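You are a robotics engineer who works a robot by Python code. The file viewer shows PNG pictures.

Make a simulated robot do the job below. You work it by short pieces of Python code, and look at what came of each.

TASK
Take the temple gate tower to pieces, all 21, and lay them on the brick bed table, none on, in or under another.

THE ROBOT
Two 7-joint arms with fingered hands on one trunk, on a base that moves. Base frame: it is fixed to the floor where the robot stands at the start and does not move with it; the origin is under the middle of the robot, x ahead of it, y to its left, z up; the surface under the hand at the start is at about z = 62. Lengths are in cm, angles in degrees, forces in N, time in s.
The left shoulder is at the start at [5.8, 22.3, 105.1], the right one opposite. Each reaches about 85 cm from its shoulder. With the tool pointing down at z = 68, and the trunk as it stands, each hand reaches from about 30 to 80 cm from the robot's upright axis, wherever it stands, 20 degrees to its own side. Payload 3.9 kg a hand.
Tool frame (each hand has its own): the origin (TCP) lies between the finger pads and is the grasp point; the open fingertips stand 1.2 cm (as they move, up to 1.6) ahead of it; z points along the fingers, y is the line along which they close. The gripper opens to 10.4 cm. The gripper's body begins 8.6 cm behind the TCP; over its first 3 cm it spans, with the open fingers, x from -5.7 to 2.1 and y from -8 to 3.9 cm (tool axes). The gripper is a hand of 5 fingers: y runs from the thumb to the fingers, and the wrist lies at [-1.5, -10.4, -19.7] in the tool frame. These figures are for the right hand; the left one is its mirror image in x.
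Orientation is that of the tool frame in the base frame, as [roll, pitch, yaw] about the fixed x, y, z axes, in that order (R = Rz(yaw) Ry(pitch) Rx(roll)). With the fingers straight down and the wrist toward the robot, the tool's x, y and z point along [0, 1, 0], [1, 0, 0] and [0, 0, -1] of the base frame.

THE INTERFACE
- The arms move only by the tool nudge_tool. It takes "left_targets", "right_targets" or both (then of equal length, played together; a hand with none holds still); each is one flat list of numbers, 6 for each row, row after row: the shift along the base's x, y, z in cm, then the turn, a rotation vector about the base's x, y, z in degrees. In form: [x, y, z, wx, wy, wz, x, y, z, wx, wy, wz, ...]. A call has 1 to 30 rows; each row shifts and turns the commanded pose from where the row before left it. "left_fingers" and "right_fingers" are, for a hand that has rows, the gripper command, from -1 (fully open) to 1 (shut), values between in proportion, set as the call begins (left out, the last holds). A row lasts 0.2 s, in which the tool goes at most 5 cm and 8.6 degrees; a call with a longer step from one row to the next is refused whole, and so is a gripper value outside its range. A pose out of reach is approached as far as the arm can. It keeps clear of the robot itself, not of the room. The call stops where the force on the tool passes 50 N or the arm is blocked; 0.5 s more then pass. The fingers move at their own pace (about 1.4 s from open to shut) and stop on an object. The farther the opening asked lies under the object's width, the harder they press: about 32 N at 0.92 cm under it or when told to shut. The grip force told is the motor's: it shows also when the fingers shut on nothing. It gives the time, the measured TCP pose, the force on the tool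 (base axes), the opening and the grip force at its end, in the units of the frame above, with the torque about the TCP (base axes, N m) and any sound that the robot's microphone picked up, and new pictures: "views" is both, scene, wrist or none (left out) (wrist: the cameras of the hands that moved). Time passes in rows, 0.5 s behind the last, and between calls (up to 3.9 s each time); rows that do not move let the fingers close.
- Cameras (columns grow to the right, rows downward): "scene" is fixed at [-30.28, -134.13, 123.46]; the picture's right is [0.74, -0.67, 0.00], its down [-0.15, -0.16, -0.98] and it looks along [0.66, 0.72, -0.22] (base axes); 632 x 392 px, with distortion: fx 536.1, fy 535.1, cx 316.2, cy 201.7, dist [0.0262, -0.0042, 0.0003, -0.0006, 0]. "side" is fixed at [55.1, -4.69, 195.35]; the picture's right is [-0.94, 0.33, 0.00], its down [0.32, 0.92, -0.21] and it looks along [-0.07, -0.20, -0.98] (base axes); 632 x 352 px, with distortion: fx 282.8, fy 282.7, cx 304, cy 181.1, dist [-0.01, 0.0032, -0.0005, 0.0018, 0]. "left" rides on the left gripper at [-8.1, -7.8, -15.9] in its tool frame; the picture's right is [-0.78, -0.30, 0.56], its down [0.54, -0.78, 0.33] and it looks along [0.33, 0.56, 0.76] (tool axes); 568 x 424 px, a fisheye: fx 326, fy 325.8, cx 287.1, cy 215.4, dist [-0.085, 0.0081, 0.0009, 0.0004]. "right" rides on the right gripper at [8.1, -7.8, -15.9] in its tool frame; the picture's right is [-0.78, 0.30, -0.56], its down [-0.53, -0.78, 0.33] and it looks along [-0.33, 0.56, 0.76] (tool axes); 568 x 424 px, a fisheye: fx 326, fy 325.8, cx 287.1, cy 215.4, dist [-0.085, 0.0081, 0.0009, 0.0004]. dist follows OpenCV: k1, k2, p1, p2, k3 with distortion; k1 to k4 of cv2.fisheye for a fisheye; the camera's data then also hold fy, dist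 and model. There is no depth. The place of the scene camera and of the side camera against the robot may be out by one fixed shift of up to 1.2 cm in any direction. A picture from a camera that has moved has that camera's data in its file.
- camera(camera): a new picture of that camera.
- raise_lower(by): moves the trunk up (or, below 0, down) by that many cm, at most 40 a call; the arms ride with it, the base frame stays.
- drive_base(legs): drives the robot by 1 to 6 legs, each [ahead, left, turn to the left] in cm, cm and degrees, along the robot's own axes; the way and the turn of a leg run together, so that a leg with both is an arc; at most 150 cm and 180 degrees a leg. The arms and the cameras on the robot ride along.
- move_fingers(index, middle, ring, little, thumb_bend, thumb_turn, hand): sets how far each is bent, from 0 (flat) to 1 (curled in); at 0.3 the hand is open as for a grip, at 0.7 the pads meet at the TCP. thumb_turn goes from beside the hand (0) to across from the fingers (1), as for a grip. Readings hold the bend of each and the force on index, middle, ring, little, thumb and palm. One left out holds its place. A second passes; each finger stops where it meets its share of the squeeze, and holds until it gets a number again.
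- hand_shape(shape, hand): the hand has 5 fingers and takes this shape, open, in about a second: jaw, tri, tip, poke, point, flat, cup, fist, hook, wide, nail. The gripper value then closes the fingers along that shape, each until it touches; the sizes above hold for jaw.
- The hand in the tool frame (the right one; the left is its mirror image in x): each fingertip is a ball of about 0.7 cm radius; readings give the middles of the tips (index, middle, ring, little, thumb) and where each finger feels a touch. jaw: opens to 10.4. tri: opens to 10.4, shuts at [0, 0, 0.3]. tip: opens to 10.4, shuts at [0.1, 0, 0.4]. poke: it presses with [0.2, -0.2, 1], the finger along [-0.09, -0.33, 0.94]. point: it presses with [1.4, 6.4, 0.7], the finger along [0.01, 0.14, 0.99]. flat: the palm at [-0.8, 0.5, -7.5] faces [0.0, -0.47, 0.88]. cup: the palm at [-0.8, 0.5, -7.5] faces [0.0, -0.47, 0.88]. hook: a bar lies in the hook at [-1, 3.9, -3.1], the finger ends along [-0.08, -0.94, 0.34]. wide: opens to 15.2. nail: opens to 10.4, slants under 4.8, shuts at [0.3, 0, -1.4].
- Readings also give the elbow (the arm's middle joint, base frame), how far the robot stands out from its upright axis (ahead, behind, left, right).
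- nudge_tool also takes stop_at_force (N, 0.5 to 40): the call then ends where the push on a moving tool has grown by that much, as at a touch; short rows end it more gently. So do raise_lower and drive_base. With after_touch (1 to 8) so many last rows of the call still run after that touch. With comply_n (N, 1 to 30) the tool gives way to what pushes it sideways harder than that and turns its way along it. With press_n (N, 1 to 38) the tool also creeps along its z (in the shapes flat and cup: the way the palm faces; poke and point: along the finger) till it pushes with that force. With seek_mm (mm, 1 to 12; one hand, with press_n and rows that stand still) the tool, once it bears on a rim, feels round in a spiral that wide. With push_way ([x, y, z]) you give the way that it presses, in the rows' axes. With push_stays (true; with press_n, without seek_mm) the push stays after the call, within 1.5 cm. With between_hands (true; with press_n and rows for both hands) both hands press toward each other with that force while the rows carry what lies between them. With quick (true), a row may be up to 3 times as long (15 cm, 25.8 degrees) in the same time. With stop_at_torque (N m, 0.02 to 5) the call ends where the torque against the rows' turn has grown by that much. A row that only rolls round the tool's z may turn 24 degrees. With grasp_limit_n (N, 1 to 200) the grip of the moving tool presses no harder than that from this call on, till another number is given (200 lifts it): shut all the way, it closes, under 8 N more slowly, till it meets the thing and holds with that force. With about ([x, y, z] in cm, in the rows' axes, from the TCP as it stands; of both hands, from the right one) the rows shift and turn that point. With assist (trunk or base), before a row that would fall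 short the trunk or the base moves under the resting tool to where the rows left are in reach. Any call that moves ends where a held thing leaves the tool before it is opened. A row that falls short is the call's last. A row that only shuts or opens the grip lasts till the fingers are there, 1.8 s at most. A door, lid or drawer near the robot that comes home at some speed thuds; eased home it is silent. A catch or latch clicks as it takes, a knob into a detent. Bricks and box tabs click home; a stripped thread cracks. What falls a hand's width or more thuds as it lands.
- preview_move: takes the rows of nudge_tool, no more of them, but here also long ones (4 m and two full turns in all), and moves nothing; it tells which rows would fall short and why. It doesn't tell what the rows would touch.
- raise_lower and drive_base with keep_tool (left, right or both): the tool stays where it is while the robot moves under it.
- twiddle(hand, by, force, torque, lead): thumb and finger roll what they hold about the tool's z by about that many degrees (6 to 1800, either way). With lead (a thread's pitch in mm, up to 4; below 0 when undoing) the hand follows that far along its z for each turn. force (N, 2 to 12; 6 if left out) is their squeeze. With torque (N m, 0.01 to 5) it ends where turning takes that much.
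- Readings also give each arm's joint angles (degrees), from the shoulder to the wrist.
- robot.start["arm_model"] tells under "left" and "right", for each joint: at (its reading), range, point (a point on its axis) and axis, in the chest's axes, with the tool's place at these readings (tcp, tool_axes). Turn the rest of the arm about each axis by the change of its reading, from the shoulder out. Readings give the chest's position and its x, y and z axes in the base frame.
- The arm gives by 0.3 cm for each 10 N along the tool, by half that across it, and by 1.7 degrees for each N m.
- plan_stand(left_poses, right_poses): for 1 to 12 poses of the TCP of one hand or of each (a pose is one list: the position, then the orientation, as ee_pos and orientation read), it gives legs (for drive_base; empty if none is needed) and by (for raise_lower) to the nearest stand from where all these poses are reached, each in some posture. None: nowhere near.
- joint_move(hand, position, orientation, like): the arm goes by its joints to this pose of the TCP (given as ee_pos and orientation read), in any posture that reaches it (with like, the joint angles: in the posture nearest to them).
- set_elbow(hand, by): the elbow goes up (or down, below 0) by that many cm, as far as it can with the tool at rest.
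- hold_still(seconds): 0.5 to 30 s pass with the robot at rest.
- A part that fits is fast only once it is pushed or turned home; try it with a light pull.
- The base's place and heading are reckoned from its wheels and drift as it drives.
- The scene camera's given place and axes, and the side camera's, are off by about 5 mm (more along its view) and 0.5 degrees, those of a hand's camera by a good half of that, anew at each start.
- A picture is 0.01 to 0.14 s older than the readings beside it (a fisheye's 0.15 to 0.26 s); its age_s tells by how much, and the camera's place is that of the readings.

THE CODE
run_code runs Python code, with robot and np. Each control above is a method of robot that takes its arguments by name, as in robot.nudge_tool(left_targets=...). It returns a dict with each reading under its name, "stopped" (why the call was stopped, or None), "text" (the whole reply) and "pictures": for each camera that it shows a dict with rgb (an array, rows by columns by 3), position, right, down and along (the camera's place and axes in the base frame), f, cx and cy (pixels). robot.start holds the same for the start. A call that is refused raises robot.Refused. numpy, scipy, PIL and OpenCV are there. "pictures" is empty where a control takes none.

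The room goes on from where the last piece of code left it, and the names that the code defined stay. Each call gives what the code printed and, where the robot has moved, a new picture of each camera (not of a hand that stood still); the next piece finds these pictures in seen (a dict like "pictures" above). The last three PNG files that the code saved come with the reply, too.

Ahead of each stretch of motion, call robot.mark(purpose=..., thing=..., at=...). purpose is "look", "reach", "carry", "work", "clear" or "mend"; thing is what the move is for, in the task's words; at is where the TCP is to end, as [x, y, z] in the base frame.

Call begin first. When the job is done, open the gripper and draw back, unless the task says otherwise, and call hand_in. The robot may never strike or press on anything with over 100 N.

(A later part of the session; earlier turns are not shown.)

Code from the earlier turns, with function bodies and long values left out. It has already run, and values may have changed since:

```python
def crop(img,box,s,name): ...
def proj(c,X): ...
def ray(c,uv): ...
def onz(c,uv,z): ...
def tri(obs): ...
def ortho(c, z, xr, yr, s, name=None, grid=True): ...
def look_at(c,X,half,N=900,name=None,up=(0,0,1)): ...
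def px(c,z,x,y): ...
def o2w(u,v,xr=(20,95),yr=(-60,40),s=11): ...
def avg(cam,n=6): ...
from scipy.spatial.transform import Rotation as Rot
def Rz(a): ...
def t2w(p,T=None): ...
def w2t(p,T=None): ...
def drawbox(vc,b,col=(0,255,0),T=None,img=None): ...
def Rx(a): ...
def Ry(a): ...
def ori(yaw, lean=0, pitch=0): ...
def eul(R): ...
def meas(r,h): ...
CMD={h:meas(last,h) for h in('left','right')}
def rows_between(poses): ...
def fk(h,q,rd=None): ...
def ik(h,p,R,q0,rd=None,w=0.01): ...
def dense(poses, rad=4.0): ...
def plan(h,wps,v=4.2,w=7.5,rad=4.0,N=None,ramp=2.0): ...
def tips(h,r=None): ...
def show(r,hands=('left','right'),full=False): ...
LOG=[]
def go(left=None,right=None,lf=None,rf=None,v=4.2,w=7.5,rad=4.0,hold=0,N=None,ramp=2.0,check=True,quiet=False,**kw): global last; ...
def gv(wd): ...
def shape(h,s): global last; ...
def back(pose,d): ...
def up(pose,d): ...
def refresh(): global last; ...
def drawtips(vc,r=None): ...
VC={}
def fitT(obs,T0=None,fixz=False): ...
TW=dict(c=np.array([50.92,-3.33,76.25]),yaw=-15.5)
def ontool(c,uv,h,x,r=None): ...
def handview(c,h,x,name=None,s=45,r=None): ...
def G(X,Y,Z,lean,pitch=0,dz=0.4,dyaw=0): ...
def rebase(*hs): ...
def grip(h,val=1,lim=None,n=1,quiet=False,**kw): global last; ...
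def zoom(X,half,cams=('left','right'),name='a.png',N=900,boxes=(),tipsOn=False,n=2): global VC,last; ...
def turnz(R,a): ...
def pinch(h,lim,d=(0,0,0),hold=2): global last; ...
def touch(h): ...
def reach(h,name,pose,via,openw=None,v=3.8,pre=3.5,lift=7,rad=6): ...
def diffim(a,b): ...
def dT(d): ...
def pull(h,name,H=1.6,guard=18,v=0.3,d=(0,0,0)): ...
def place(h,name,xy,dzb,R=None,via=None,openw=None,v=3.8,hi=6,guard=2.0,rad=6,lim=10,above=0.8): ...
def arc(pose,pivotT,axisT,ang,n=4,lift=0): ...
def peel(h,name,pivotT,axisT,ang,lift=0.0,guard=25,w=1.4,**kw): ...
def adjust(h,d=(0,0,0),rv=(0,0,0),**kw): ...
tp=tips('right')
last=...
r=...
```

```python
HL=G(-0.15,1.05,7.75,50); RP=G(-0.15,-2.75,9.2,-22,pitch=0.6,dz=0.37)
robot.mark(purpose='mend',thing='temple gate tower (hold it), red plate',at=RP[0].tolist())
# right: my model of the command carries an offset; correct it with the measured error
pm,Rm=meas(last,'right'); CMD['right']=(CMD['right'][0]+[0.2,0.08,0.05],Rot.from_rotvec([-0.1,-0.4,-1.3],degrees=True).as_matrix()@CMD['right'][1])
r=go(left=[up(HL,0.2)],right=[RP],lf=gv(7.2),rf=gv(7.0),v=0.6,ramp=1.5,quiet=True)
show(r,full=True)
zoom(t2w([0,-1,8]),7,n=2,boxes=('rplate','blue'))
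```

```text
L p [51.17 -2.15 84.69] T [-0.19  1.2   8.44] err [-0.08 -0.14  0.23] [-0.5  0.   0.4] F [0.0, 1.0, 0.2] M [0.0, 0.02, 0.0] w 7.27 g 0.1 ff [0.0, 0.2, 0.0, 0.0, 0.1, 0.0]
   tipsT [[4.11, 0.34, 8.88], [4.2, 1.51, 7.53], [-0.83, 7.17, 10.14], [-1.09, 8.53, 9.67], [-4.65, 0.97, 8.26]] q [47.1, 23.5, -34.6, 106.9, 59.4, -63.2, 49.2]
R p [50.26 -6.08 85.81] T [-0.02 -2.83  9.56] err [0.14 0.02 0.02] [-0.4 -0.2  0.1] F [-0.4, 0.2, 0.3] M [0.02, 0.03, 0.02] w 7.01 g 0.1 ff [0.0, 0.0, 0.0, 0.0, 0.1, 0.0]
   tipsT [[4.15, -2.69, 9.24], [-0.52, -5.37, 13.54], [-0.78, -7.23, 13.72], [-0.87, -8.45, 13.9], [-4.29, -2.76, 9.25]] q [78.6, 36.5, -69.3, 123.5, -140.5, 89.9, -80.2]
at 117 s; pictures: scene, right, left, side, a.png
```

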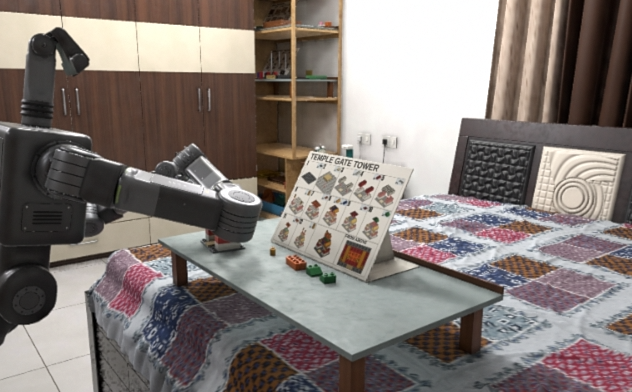

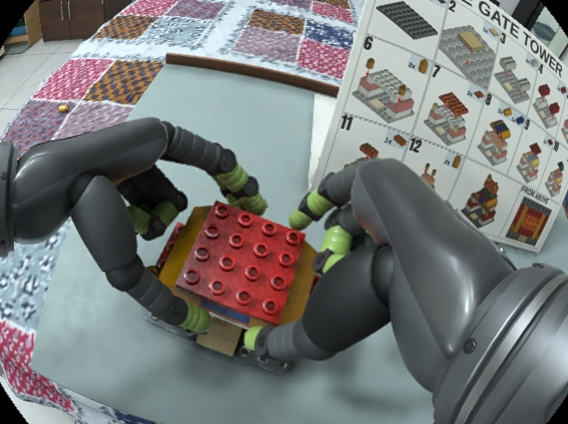

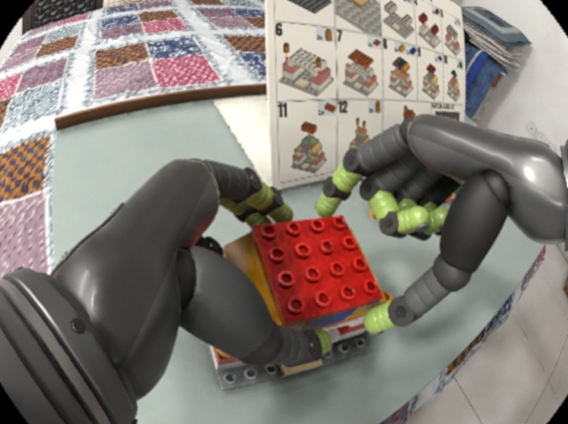

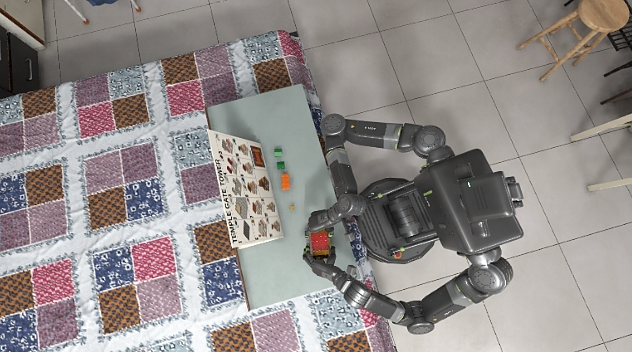

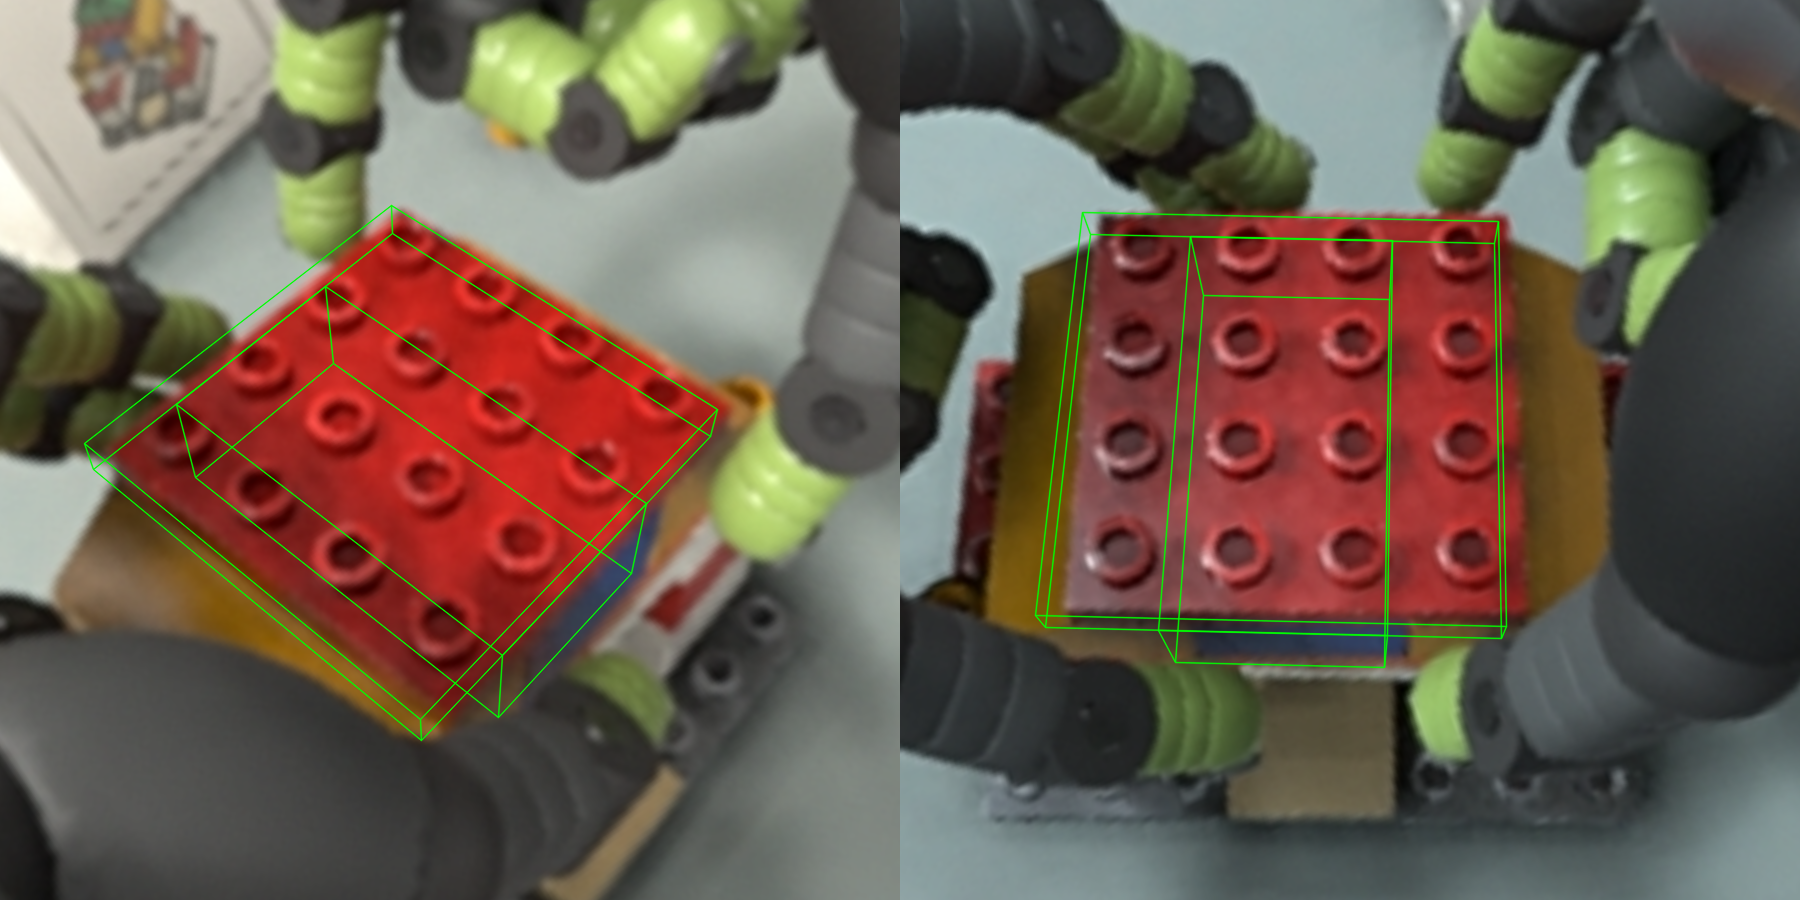

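```python
TW['c']=t2w([-0.1,-0.3,0])
pL,RL=CMD['left']; pR,RR=CMD['right']
r=go(left=[(pL+dT([0.1,-0.15,-0.5]),RL)],right=[(pR+dT([0,-0.25,-0.03]),RR)],N=1,ramp=0.2,hold=8,lf=1,rf=gv(3.7),grasp_limit_n=200,quiet=True)
show(r,full=True); touch('right'); touch('left')
zoom(t2w([0,-1,8]),7,n=2,boxes=('rplate','blue'))
```

```text
L p [51.39 -2.12 84.2 ] T [0.11 1.59 7.95] err [0.08 0.07 0.24] [-0.5  0.   0.5] F [0.9, 1.5, -0.3] M [-0.01, 0.01, 0.03] w 5.0 g 31.8 ff [15.8, 16.7, 0.1, 0.0, 31.5, 0.1]
   tipsT [[3.53, 0.77, 8.26], [3.51, 1.87, 7.02], [-0.7, 7.93, 9.9], [-0.62, 9.09, 9.5], [-3.72, 1.31, 7.79]] q [46.5, 23.4, -34.8, 106.4, 59.1, -62.5, 48.7]
R p [50.15 -6.27 85.73] T [ 0.02 -2.74  9.48] err [ 0.1   0.08 -0.03] [-0.2  0.1 -0. ] F [-0.7, -0.8, 1.9] M [0.0, 0.09, -0.05] w 4.96 g 32.0 ff [29.6, 0.1, 0.0, 0.1, 30.1, 0.0]
   tipsT [[3.71, -2.32, 9.21], [-0.31, -5.7, 14.55], [-0.6, -7.47, 14.53], [-0.66, -8.75, 14.62], [-3.48, -2.64, 9.2]] q [78.4, 37.0, -69.2, 123.9, -140.3, 89.8, -80.2]
   touchT [[3.34, -2.3, 9.23], None, None, None, [-3.05, -2.57, 9.17]] t 119.2
   touchT [[3.19, 0.83, 8.3], [3.17, 1.79, 7.05], None, None, [-3.3, 1.35, 7.74]] t 119.2
at 119 s; pictures: scene, right, left, side, a.png
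```

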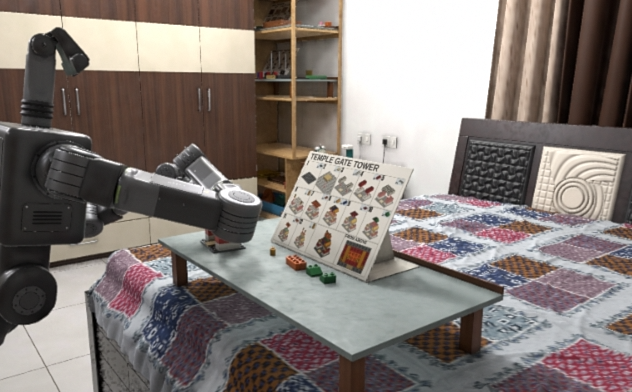

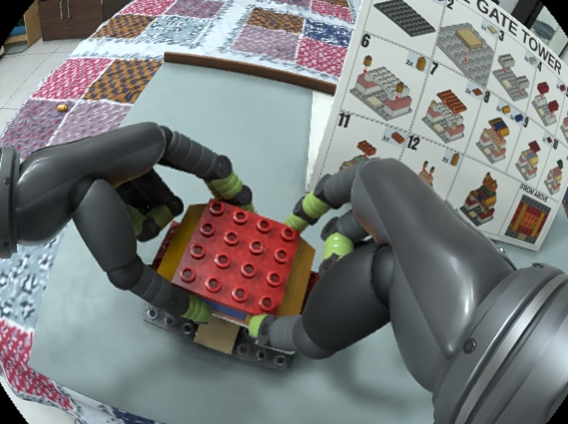

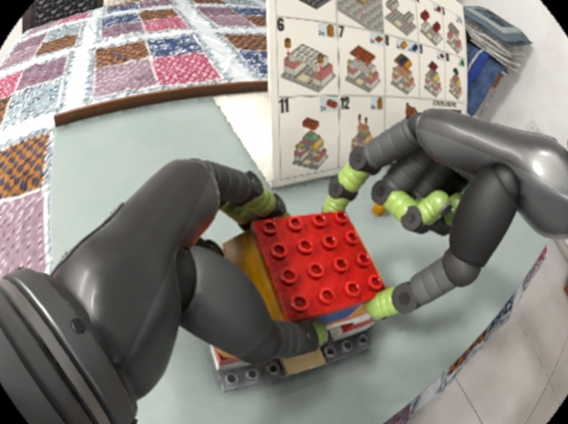

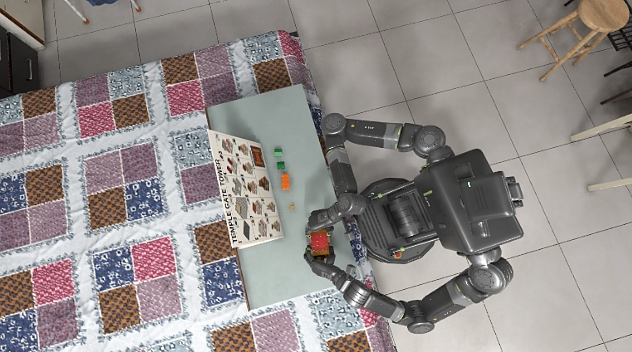

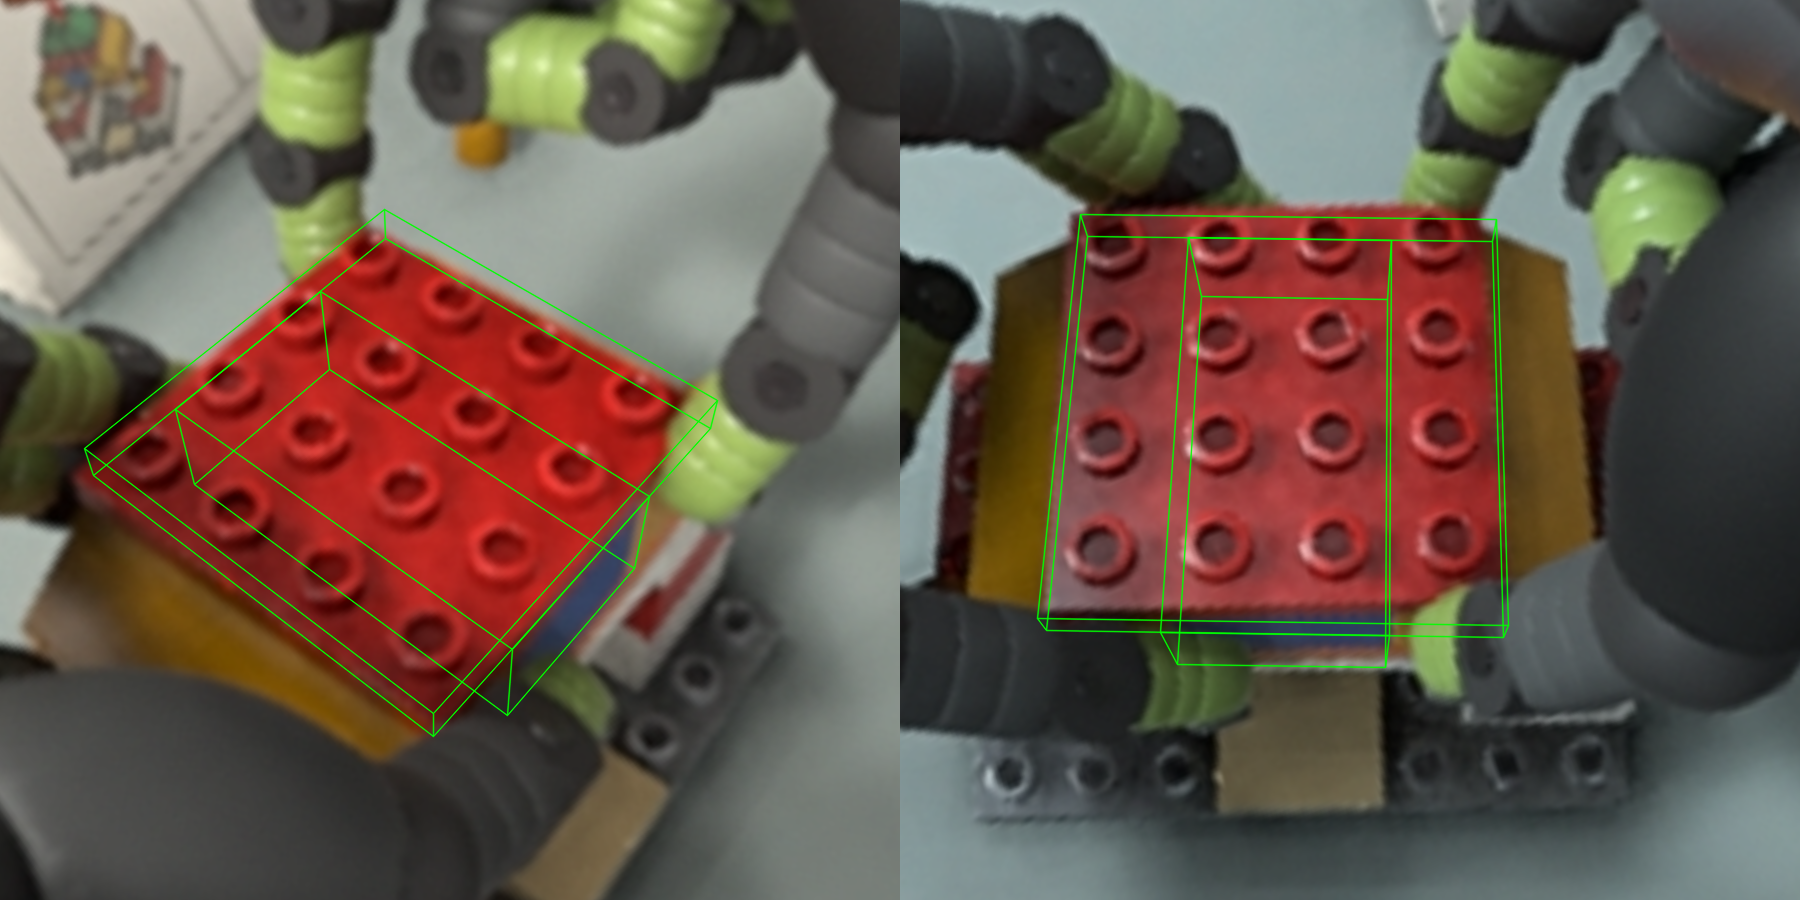

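```python
def rows(left=None,right=None,**kw):
    global last
    a={}
    for h,x in(('left',left),('right',right)):
        if x is not None:
            x=np.array(x,float); 
            if x.shape[1]==3: x=np.c_[x,np.zeros((len(x),3))]
            a[h+'_targets']=x.ravel().tolist()
    r=robot.nudge_tool(**a,**kw); last=r; LOG.append(r)
    for h,x in(('left',left),('right',right)):
        if x is None: continue
        if r['stopped']: CMD[h]=meas(r,h); continue
        p,R=CMD[h]
        for row in np.array(a[h+'_targets']).reshape(-1,6): p=p+row[:3]; R=Rot.from_rotvec(row[3:],degrees=True).as_matrix()@R
        CMD[h]=(p,R)
    show(r,full=True); touch('right'); touch('left'); print(r.get('left_mean force'),r.get('right_mean force'))
    return r
Z=lambda L:[[0,0,z] for z in L]
robot.mark(purpose='work',thing='red plate',at=(CMD['right'][0]+[0,0,1.3]).tolist())
r=rows(Z([-.6,-.6,-.5,-.4,-.1]),Z([0,.2,.35,.4,.35]))
zoom(t2w([0,-1,8]),7,n=2)
```

```text
L p [51.4  -2.43 82.55] T [0.2 1.3 6.3] err [ 0.09 -0.24  0.79] [-0.9 -0.   0.1] F [-3.9, -0.8, 9.4] M [-0.15, 0.12, -0.12] w 4.23 g 31.8 ff [17.8, 7.7, 0.1, 0.0, 27.9, 0.0]
   tipsT [[3.56, 0.38, 6.84], [2.39, 1.68, 5.5], [-0.23, 7.91, 8.45], [-0.43, 9.06, 7.95], [-3.14, 0.67, 6.53]] q [44.7, 23.2, -35.3, 104.9, 59.4, -60.0, 46.2]
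R p [50.02 -6.26 86.68] T [-0.1  -2.76 10.43] err [-0.03  0.09 -0.38] [-0.5 -0.2 -0. ] F [4.2, 0.3, -11.0] M [-0.09, -0.14, -0.03] w 4.94 g 32.4 ff [30.3, 0.0, 0.1, 0.1, 26.6, 0.1]
   tipsT [[3.58, -2.45, 10.19], [-0.49, -5.67, 15.59], [-0.7, -7.52, 15.56], [-0.68, -8.8, 15.63], [-3.47, -2.63, 10.06]] q [79.6, 36.7, -68.6, 124.1, -139.2, 91.0, -80.3]
   touchT [[3.3, -2.43, 10.12], None, None, None, [-3.16, -2.67, 10.09]] t 120.7
   touchT [[3.33, 0.37, 6.81], [3.33, 2.42, 6.24], None, None, [-3.01, 0.69, 6.5]] t 120.7
None None
at 121 s; pictures: scene, right, left, side, a.png
```

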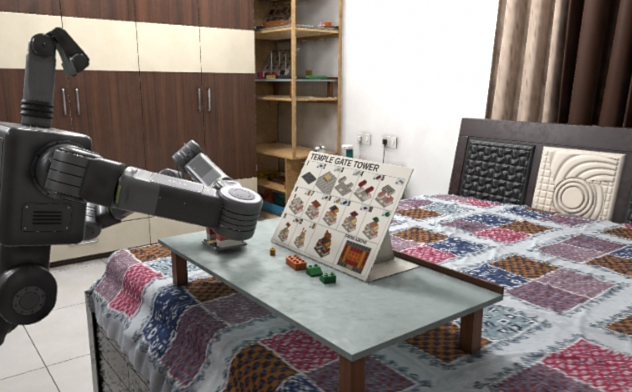

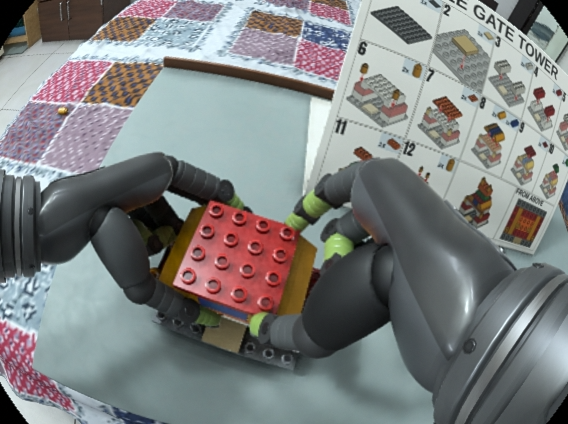

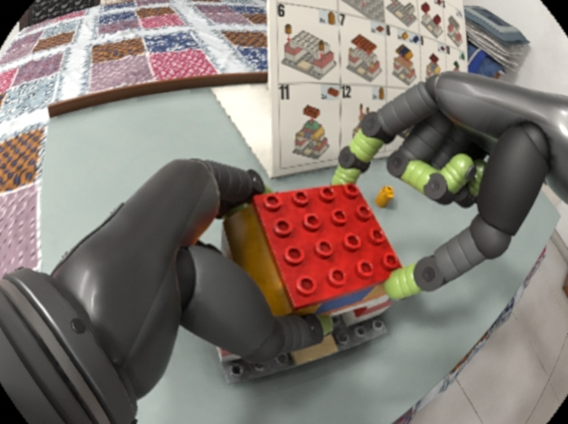

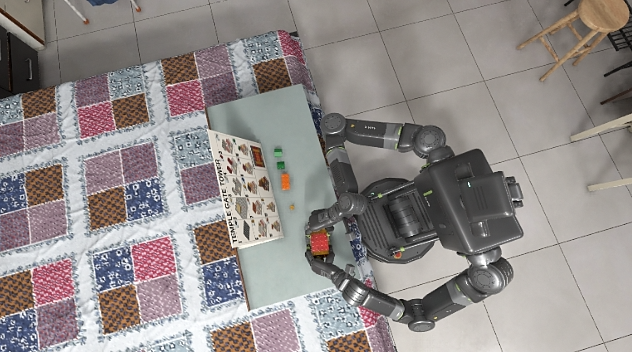

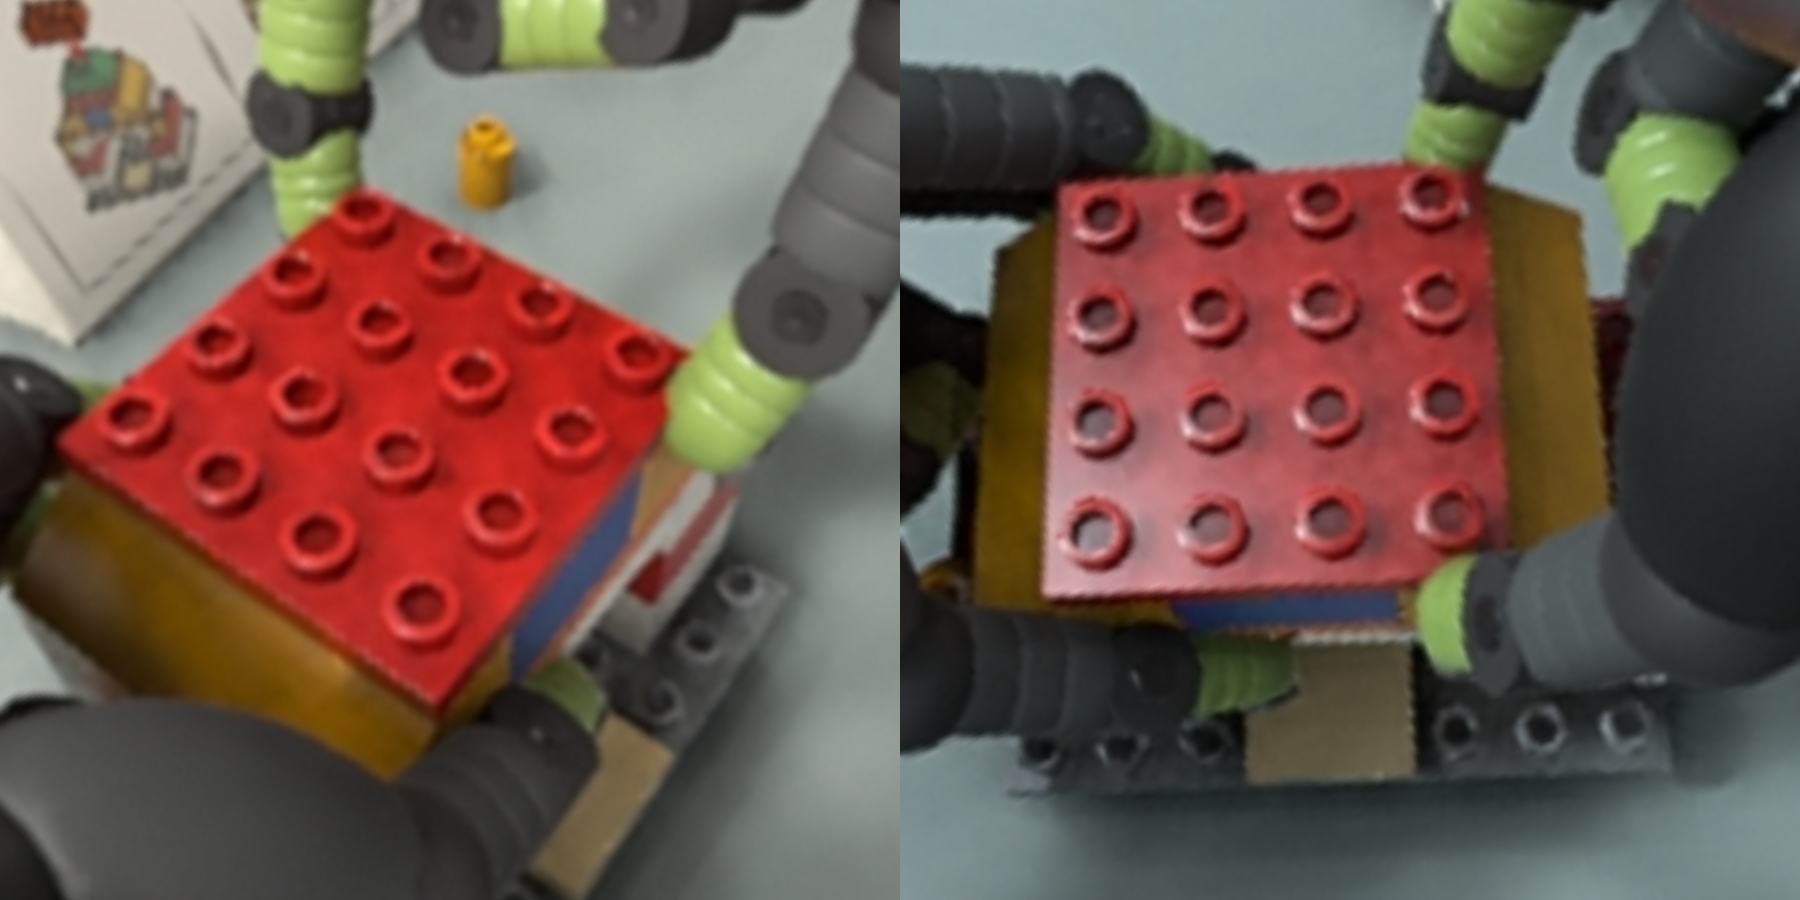

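```python
robot.mark(purpose='mend',thing='red plate',at=(CMD['right'][0]+[0,0,-1.3]).tolist())
r=go(left=[up(CMD['left'],0.35)],right=[up(CMD['right'],-1.3)],v=0.45,ramp=1,quiet=True)
show(r,full=True)
last=robot.nudge_tool(left_targets=[0.]*6,right_targets=[0.]*6,left_fingers=gv(7.8),right_fingers=gv(7.6)); show(last,full=True)
HL=G(-0.05,3.5,6.0,55); RP=G(-0.05,2.7,9.2,-20,pitch=0.6,dz=0.37)
r=go(left=[HL],right=[up(RP,0.0)],v=1.5,ramp=1.5,quiet=True); show(r,full=True)
zoom(t2w([0,1,7]),7,n=3,boxes=('rplate','arch'))
```

```text
L p [51.29 -2.39 82.12] T [0.09 1.3  5.87] err [-0.02 -0.2   0.01] [-0.3  0.4  0.2] F [-0.6, -0.7, -0.5] M [0.06, 0.24, -0.12] w 4.26 g 32.2 ff [17.7, 9.7, 1.5, 0.0, 26.8, 0.1]
   tipsT [[3.43, 0.38, 6.36], [2.42, 1.8, 4.97], [-0.33, 7.88, 8.08], [-0.54, 9.06, 7.59], [-3.26, 0.91, 5.91]] q [45.0, 23.1, -35.5, 104.6, 59.1, -60.7, 46.5]
R p [50.17 -6.38 85.88] T [ 0.07 -2.84  9.63] err [ 0.12 -0.03  0.12] [-0.2 -0.4  0.2] F [1.3, 1.1, 1.4] M [-0.03, -0.17, 0.06] w 4.9 g 32.3 ff [30.3, 0.0, 0.0, 0.1, 29.3, 0.0]
   tipsT [[3.79, -2.4, 9.42], [-0.32, -5.77, 14.77], [-0.52, -7.62, 14.74], [-0.5, -8.91, 14.8], [-3.36, -2.47, 9.38]] q [78.5, 37.3, -69.3, 124.1, -140.7, 89.5, -80.4]
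L p [51.41 -2.25 82.07] T [0.16 1.47 5.82] err [ 0.1  -0.06 -0.04] [-0.4  0.   0.4] F [-0.5, -0.3, 1.0] M [0.01, 0.0, 0.0] w 7.8 g 0.0 ff [0.0, 0.0, 0.0, 0.0, 0.0, 0.0]
   tipsT [[4.8, 0.59, 6.3], [4.75, 1.89, 5.01], [-0.6, 7.29, 7.43], [-0.83, 8.6, 7.1], [-4.57, 1.29, 5.65]] q [44.9, 23.2, -35.4, 104.7, 58.8, -60.3, 46.4]
R p [50.13 -6.45 85.81] T [ 0.05 -2.92  9.56] err [ 0.08 -0.1   0.05] [-0.2 -0.   0.2] F [0.9, -0.8, -0.9] M [-0.02, 0.0, 0.0] w 7.44 g 0.2 ff [0.0, 0.1, 0.0, 0.1, 0.0, 0.0]
   tipsT [[4.59, -2.78, 9.27], [-0.44, -5.46, 13.55], [-0.62, -7.32, 13.73], [-0.82, -8.66, 13.91], [-4.52, -2.71, 9.31]] q [78.4, 37.2, -69.3, 123.9, -140.3, 89.6, -80.3]
L p [52.1  -0.07 82.71] T [0.25 3.76 6.46] err [ 0.27 -0.15  0.23] [-0.2 -0.1  0.5] F [-0.9, -0.6, 0.3] M [0.0, 0.0, 0.03] w 7.8 g 0.1 ff [0.0, 0.0, 0.0, 0.0, 0.0, 0.0]
   tipsT [[4.88, 2.92, 7.02], [4.83, 4.11, 5.63], [-0.52, 9.68, 7.57], [-0.59, 10.8, 7.11], [-4.48, 3.55, 6.3]] q [42.8, 25.6, -31.9, 103.3, 66.5, -57.9, 41.9]
R p [51.58 -1.19 85.85] T [0.04 2.54 9.6 ] err [ 0.09 -0.06  0.05] [ 0.  -0.3  0.1] F [-0.2, -0.3, 0.6] M [-0.02, -0.04, -0.01] w 7.44 g 0.0 ff [0.0, 0.0, 0.0, 0.1, 0.0, 0.0]
   tipsT [[4.58, 2.66, 9.32], [-0.46, 0.11, 13.66], [-0.65, -1.74, 13.89], [-0.85, -3.07, 14.12], [-4.53, 2.74, 9.33]] q [81.4, 26.2, -72.0, 116.0, -142.0, 93.3, -79.0]
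at 126 s; pictures: scene, right, left, side, a.png
```

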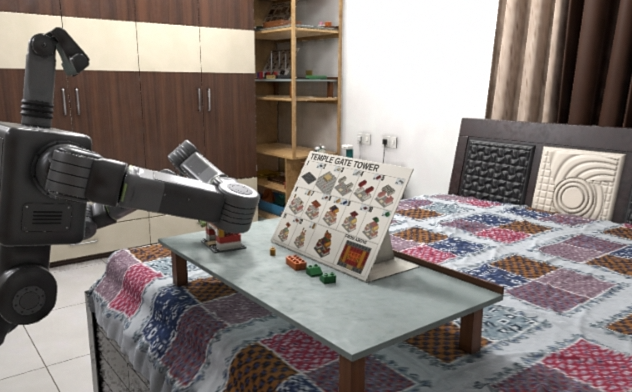

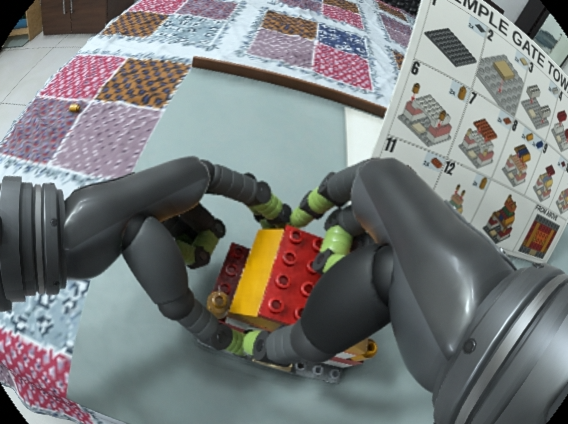

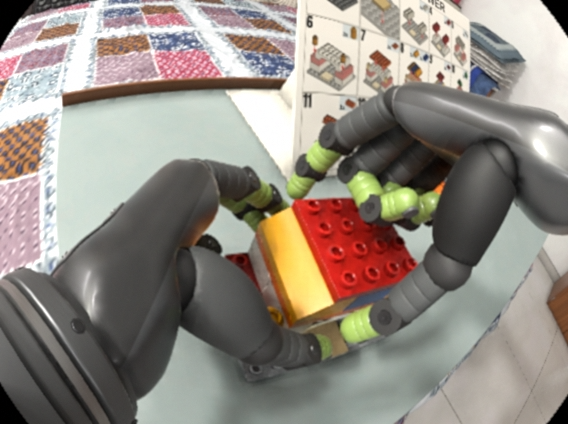

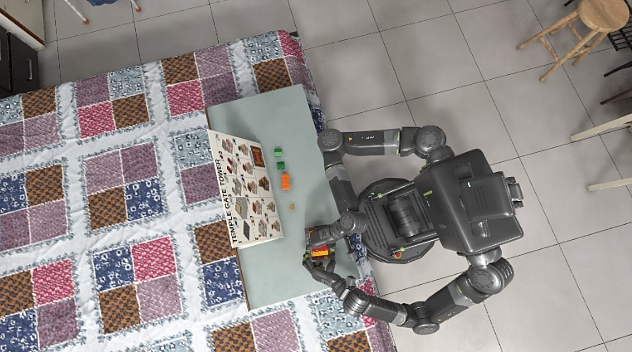

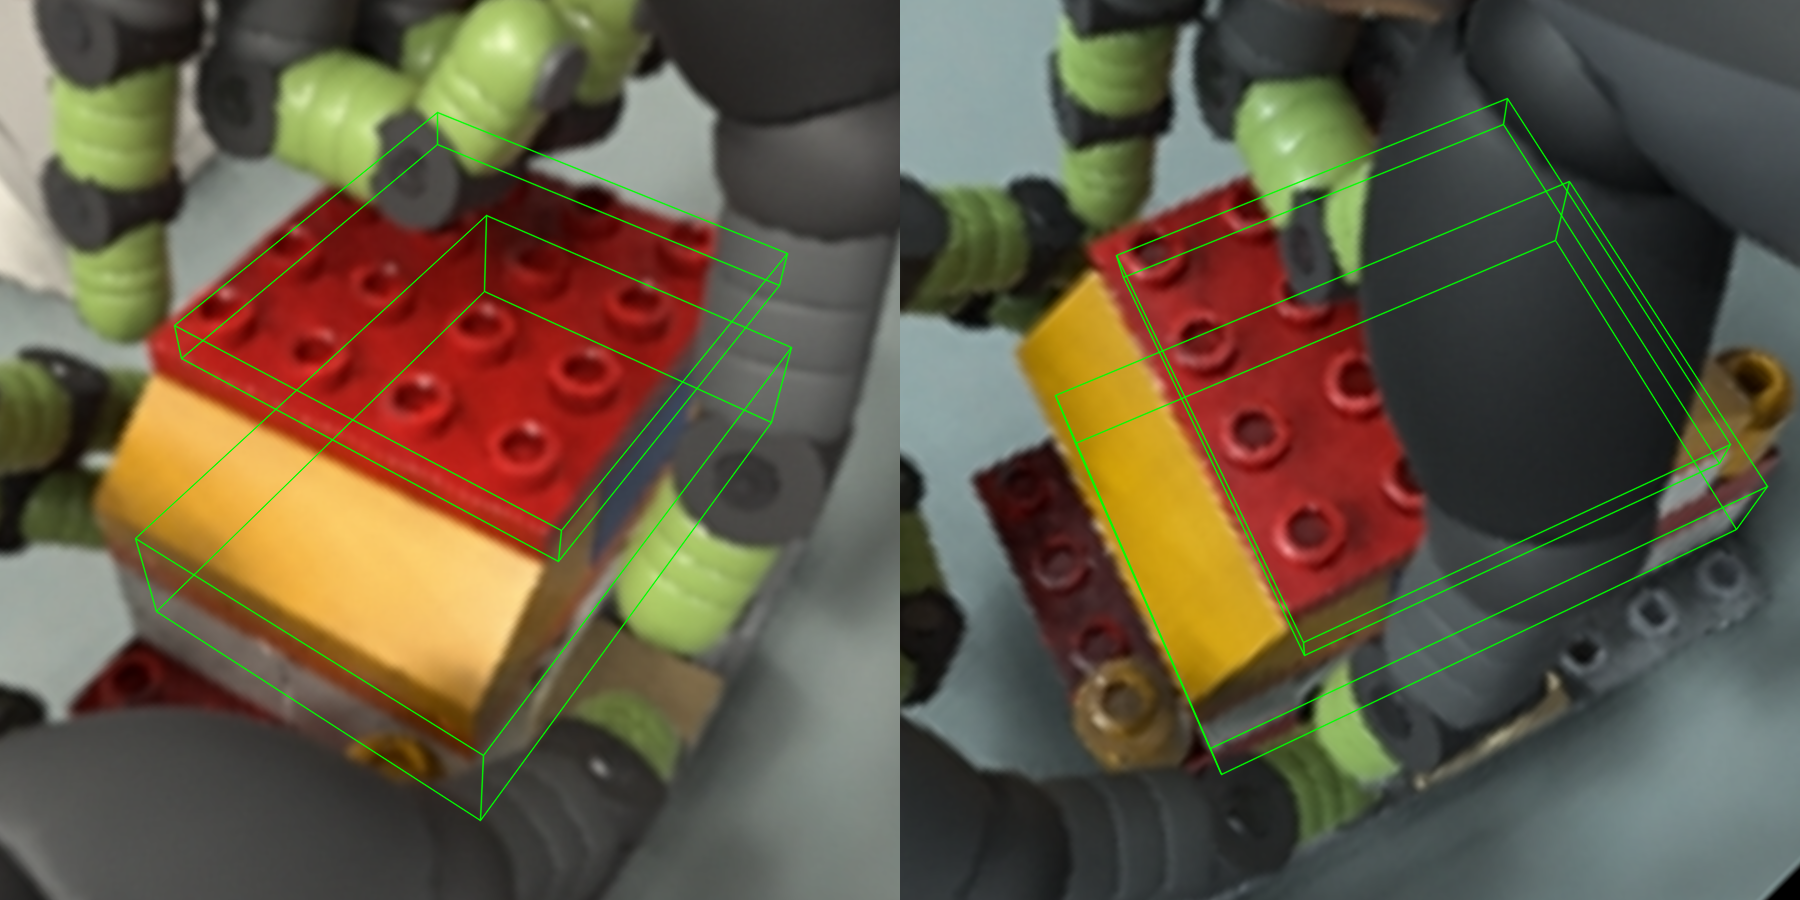

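```python
L_,R_=VC['left'],VC['right']; S=0.42
oR=[(R_,p,(u-900,v)) for p,(u,v) in [((2.4,2.4,9.6+S),(1152,252)),((.8,2.4,9.6+S),(1199,337)),((-.8,2.4,9.6+S),(1253,432)),((-2.4,2.4,9.6+S),(1311,531)),((-.8,.8,9.6+S),(1357,377)),((-2.4,5.6,6.4+S),(1116,697)),((-2.4,-5.6,6.4+S),(1755,377)),((-4,-2.4,.64+S),(1583,653)),((-4,-4,.64+S),(1650,610)),((-4,-5.6,.64+S),(1718,572)),((2.4,5.6,4.48+S),(1021,489)),((.8,5.6,4.48+S),(1060,562))]]
oL=[(L_,p,uv) for p,uv in [((2.4,2.4,9.6+S),(222,305)),((.8,2.4,9.6+S),(318,349)),((-.8,2.4,9.6+S),(418,398)),((-2.4,2.4,9.6+S),(521,448)),((.8,.8,9.6+S),(381,283)),((-.8,.8,9.6+S),(481,324)),((-2.4,.8,9.6+S),(585,369)),((-.8,-.8,9.6+S),(536,263)),((-2.4,-.8,9.6+S),(634,303)),((2.4,5.6,4.48+S),(136,676)),((-4.8,-1.6,1.28),(724,680))]]
print(TW); a=fitT(oR); b=fitT(oL); c=fitT(oL+oR,fixz=True)
print(w2t(a['c']),w2t(b['c']),w2t(c['c']))
```

```text
{'c': array([50.86, -3.62, 76.25]), 'yaw': -15.5}
fit [ 51.51  -3.56  76.07 -12.76] res [-0. -2.  2.  1. -0. -2. -3. -3.  0.  2.  5.  5. -5.  0. -1. -3.  2.  2.  3.  2. -1. -4. -2.  1.]
fit [ 51.19  -3.37  76.23 -13.  ] res [ 1.  3. -2.  2. -3. -1.  1. -2.  2.  1. -1.  2. -2.  1.  2. -1.  4. -1. -2. -1. -1. -3.]
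fit [ 51.32  -3.46 169.24 -12.72] res [ -5.  -4.  -8.  -5.  -8.  -9.  -5. -11.  -4.  -6.  -7.  -6.  -8.  -7.  -4.  -9.  -3.  -9.  -6.  -8.  -6. -11.   0.   5.   3.   8.   2.   7.   0.   7.   4.
  10.   6.  16.   2.   7.   4.   5.   8.   9.   9.   9.  -1.   4.  -2.  10.]
[ 0.61  0.23 -0.18] [ 0.25  0.34 -0.02] [0.4  0.28 0.  ]
at 126 s; pictures: none, as the robot has not moved
```

```python
TW=dict(c=np.array([51.17,-3.42,76.25]),yaw=-13.0)
HL=G(-0.2,3.35,5.8,55); RP=G(-0.05,2.65,9.1,-20,pitch=0.3,dz=0.37)
r=go(left=[HL],right=[RP],lf=gv(7.0),rf=gv(7.0),N=2,quiet=True); show(r,full=True)
tz=w2t(tips('right'))[[0,4]]
if abs(tz[:,2].mean()-9.18)<0.12:
    last=robot.nudge_tool(left_targets=[0.]*36,right_targets=[0.]*36,left_fingers=1,right_fingers=gv(3.7)); show(last,full=True); touch('right'); touch('left')
zoom(t2w([0,1,7]),7,n=3,boxes=('rplate','arch'))
```

```text
L p [51.88  0.01 82.37] T [-0.08  3.5   6.12] err [ 0.08 -0.2   0.09] [-0.2  0.   0.4] F [-0.4, -0.4, 0.4] M [-0.01, 0.01, 0.0] w 6.66 g 0.0 ff [0.0, 0.1, 0.1, 0.1, 0.1, 0.0]
   tipsT [[4.07, 2.73, 6.56], [4.07, 3.68, 5.09], [-0.84, 9.43, 7.24], [-0.97, 10.71, 6.66], [-4.06, 3.24, 5.99]] q [41.4, 25.6, -31.7, 105.1, 63.0, -57.1, 45.3]
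R p [51.88 -1.01 85.67] T [0.15 2.51 9.42] err [ 0.19 -0.06 -0.03] [-0.1 -0.2 -0.1] F [0.0, 0.0, -1.0] M [0.06, 0.0, 0.01] w 6.93 g 0.1 ff [0.0, 0.1, 0.1, 0.0, 0.1, 0.0]
   tipsT [[4.37, 2.68, 9.18], [-0.33, 0.1, 13.49], [-0.52, -1.75, 13.73], [-0.69, -3.0, 14.13], [-4.17, 2.64, 9.02]] q [81.3, 26.9, -71.9, 115.3, -140.8, 90.7, -81.8]
L p [52.09 -0.15 82.35] T [0.16 3.39 6.1 ] err [ 0.29 -0.36  0.07] [-0.6 -0.4  0.6] F [7.3, -8.6, -0.4] M [-0.01, -0.14, 0.23] w 5.04 g 32.3 ff [19.2, 18.7, 0.0, 0.0, 28.8, 0.0]
   tipsT [[4.08, 2.59, 6.55], [4.05, 3.58, 5.17], [-0.4, 10.11, 7.7], [-0.55, 11.23, 7.0], [-3.01, 3.05, 5.99]] q [41.3, 25.2, -31.8, 104.8, 62.5, -56.4, 45.2]
R p [51.49 -0.34 86.37] T [-0.38  3.07 10.12] err [-0.2   0.61  0.67] [ 0.4 -0.6  0.7] F [-6.6, 9.1, 10.8] M [-0.03, -0.05, 0.06] w 2.71 g 1.0 ff [13.3, 0.1, 0.0, 0.0, 4.0, 0.1]
   tipsT [[0.18, 3.36, 10.24], [-0.82, 0.27, 14.8], [-0.98, -1.51, 14.91], [-1.13, -2.67, 15.08], [-3.02, 3.04, 9.72]] q [81.7, 26.5, -71.6, 115.6, -140.5, 90.7, -81.7]
   touchT [[0.19, 2.88, 9.77], None, None, None, [-2.6, 2.89, 9.69]] t 128.9
   touchT [[3.78, 2.62, 6.65], [3.76, 3.64, 5.18], None, None, [-2.62, 3.08, 5.97]] t 128.9
at 129 s; pictures: scene, right, left, side, a.png
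```

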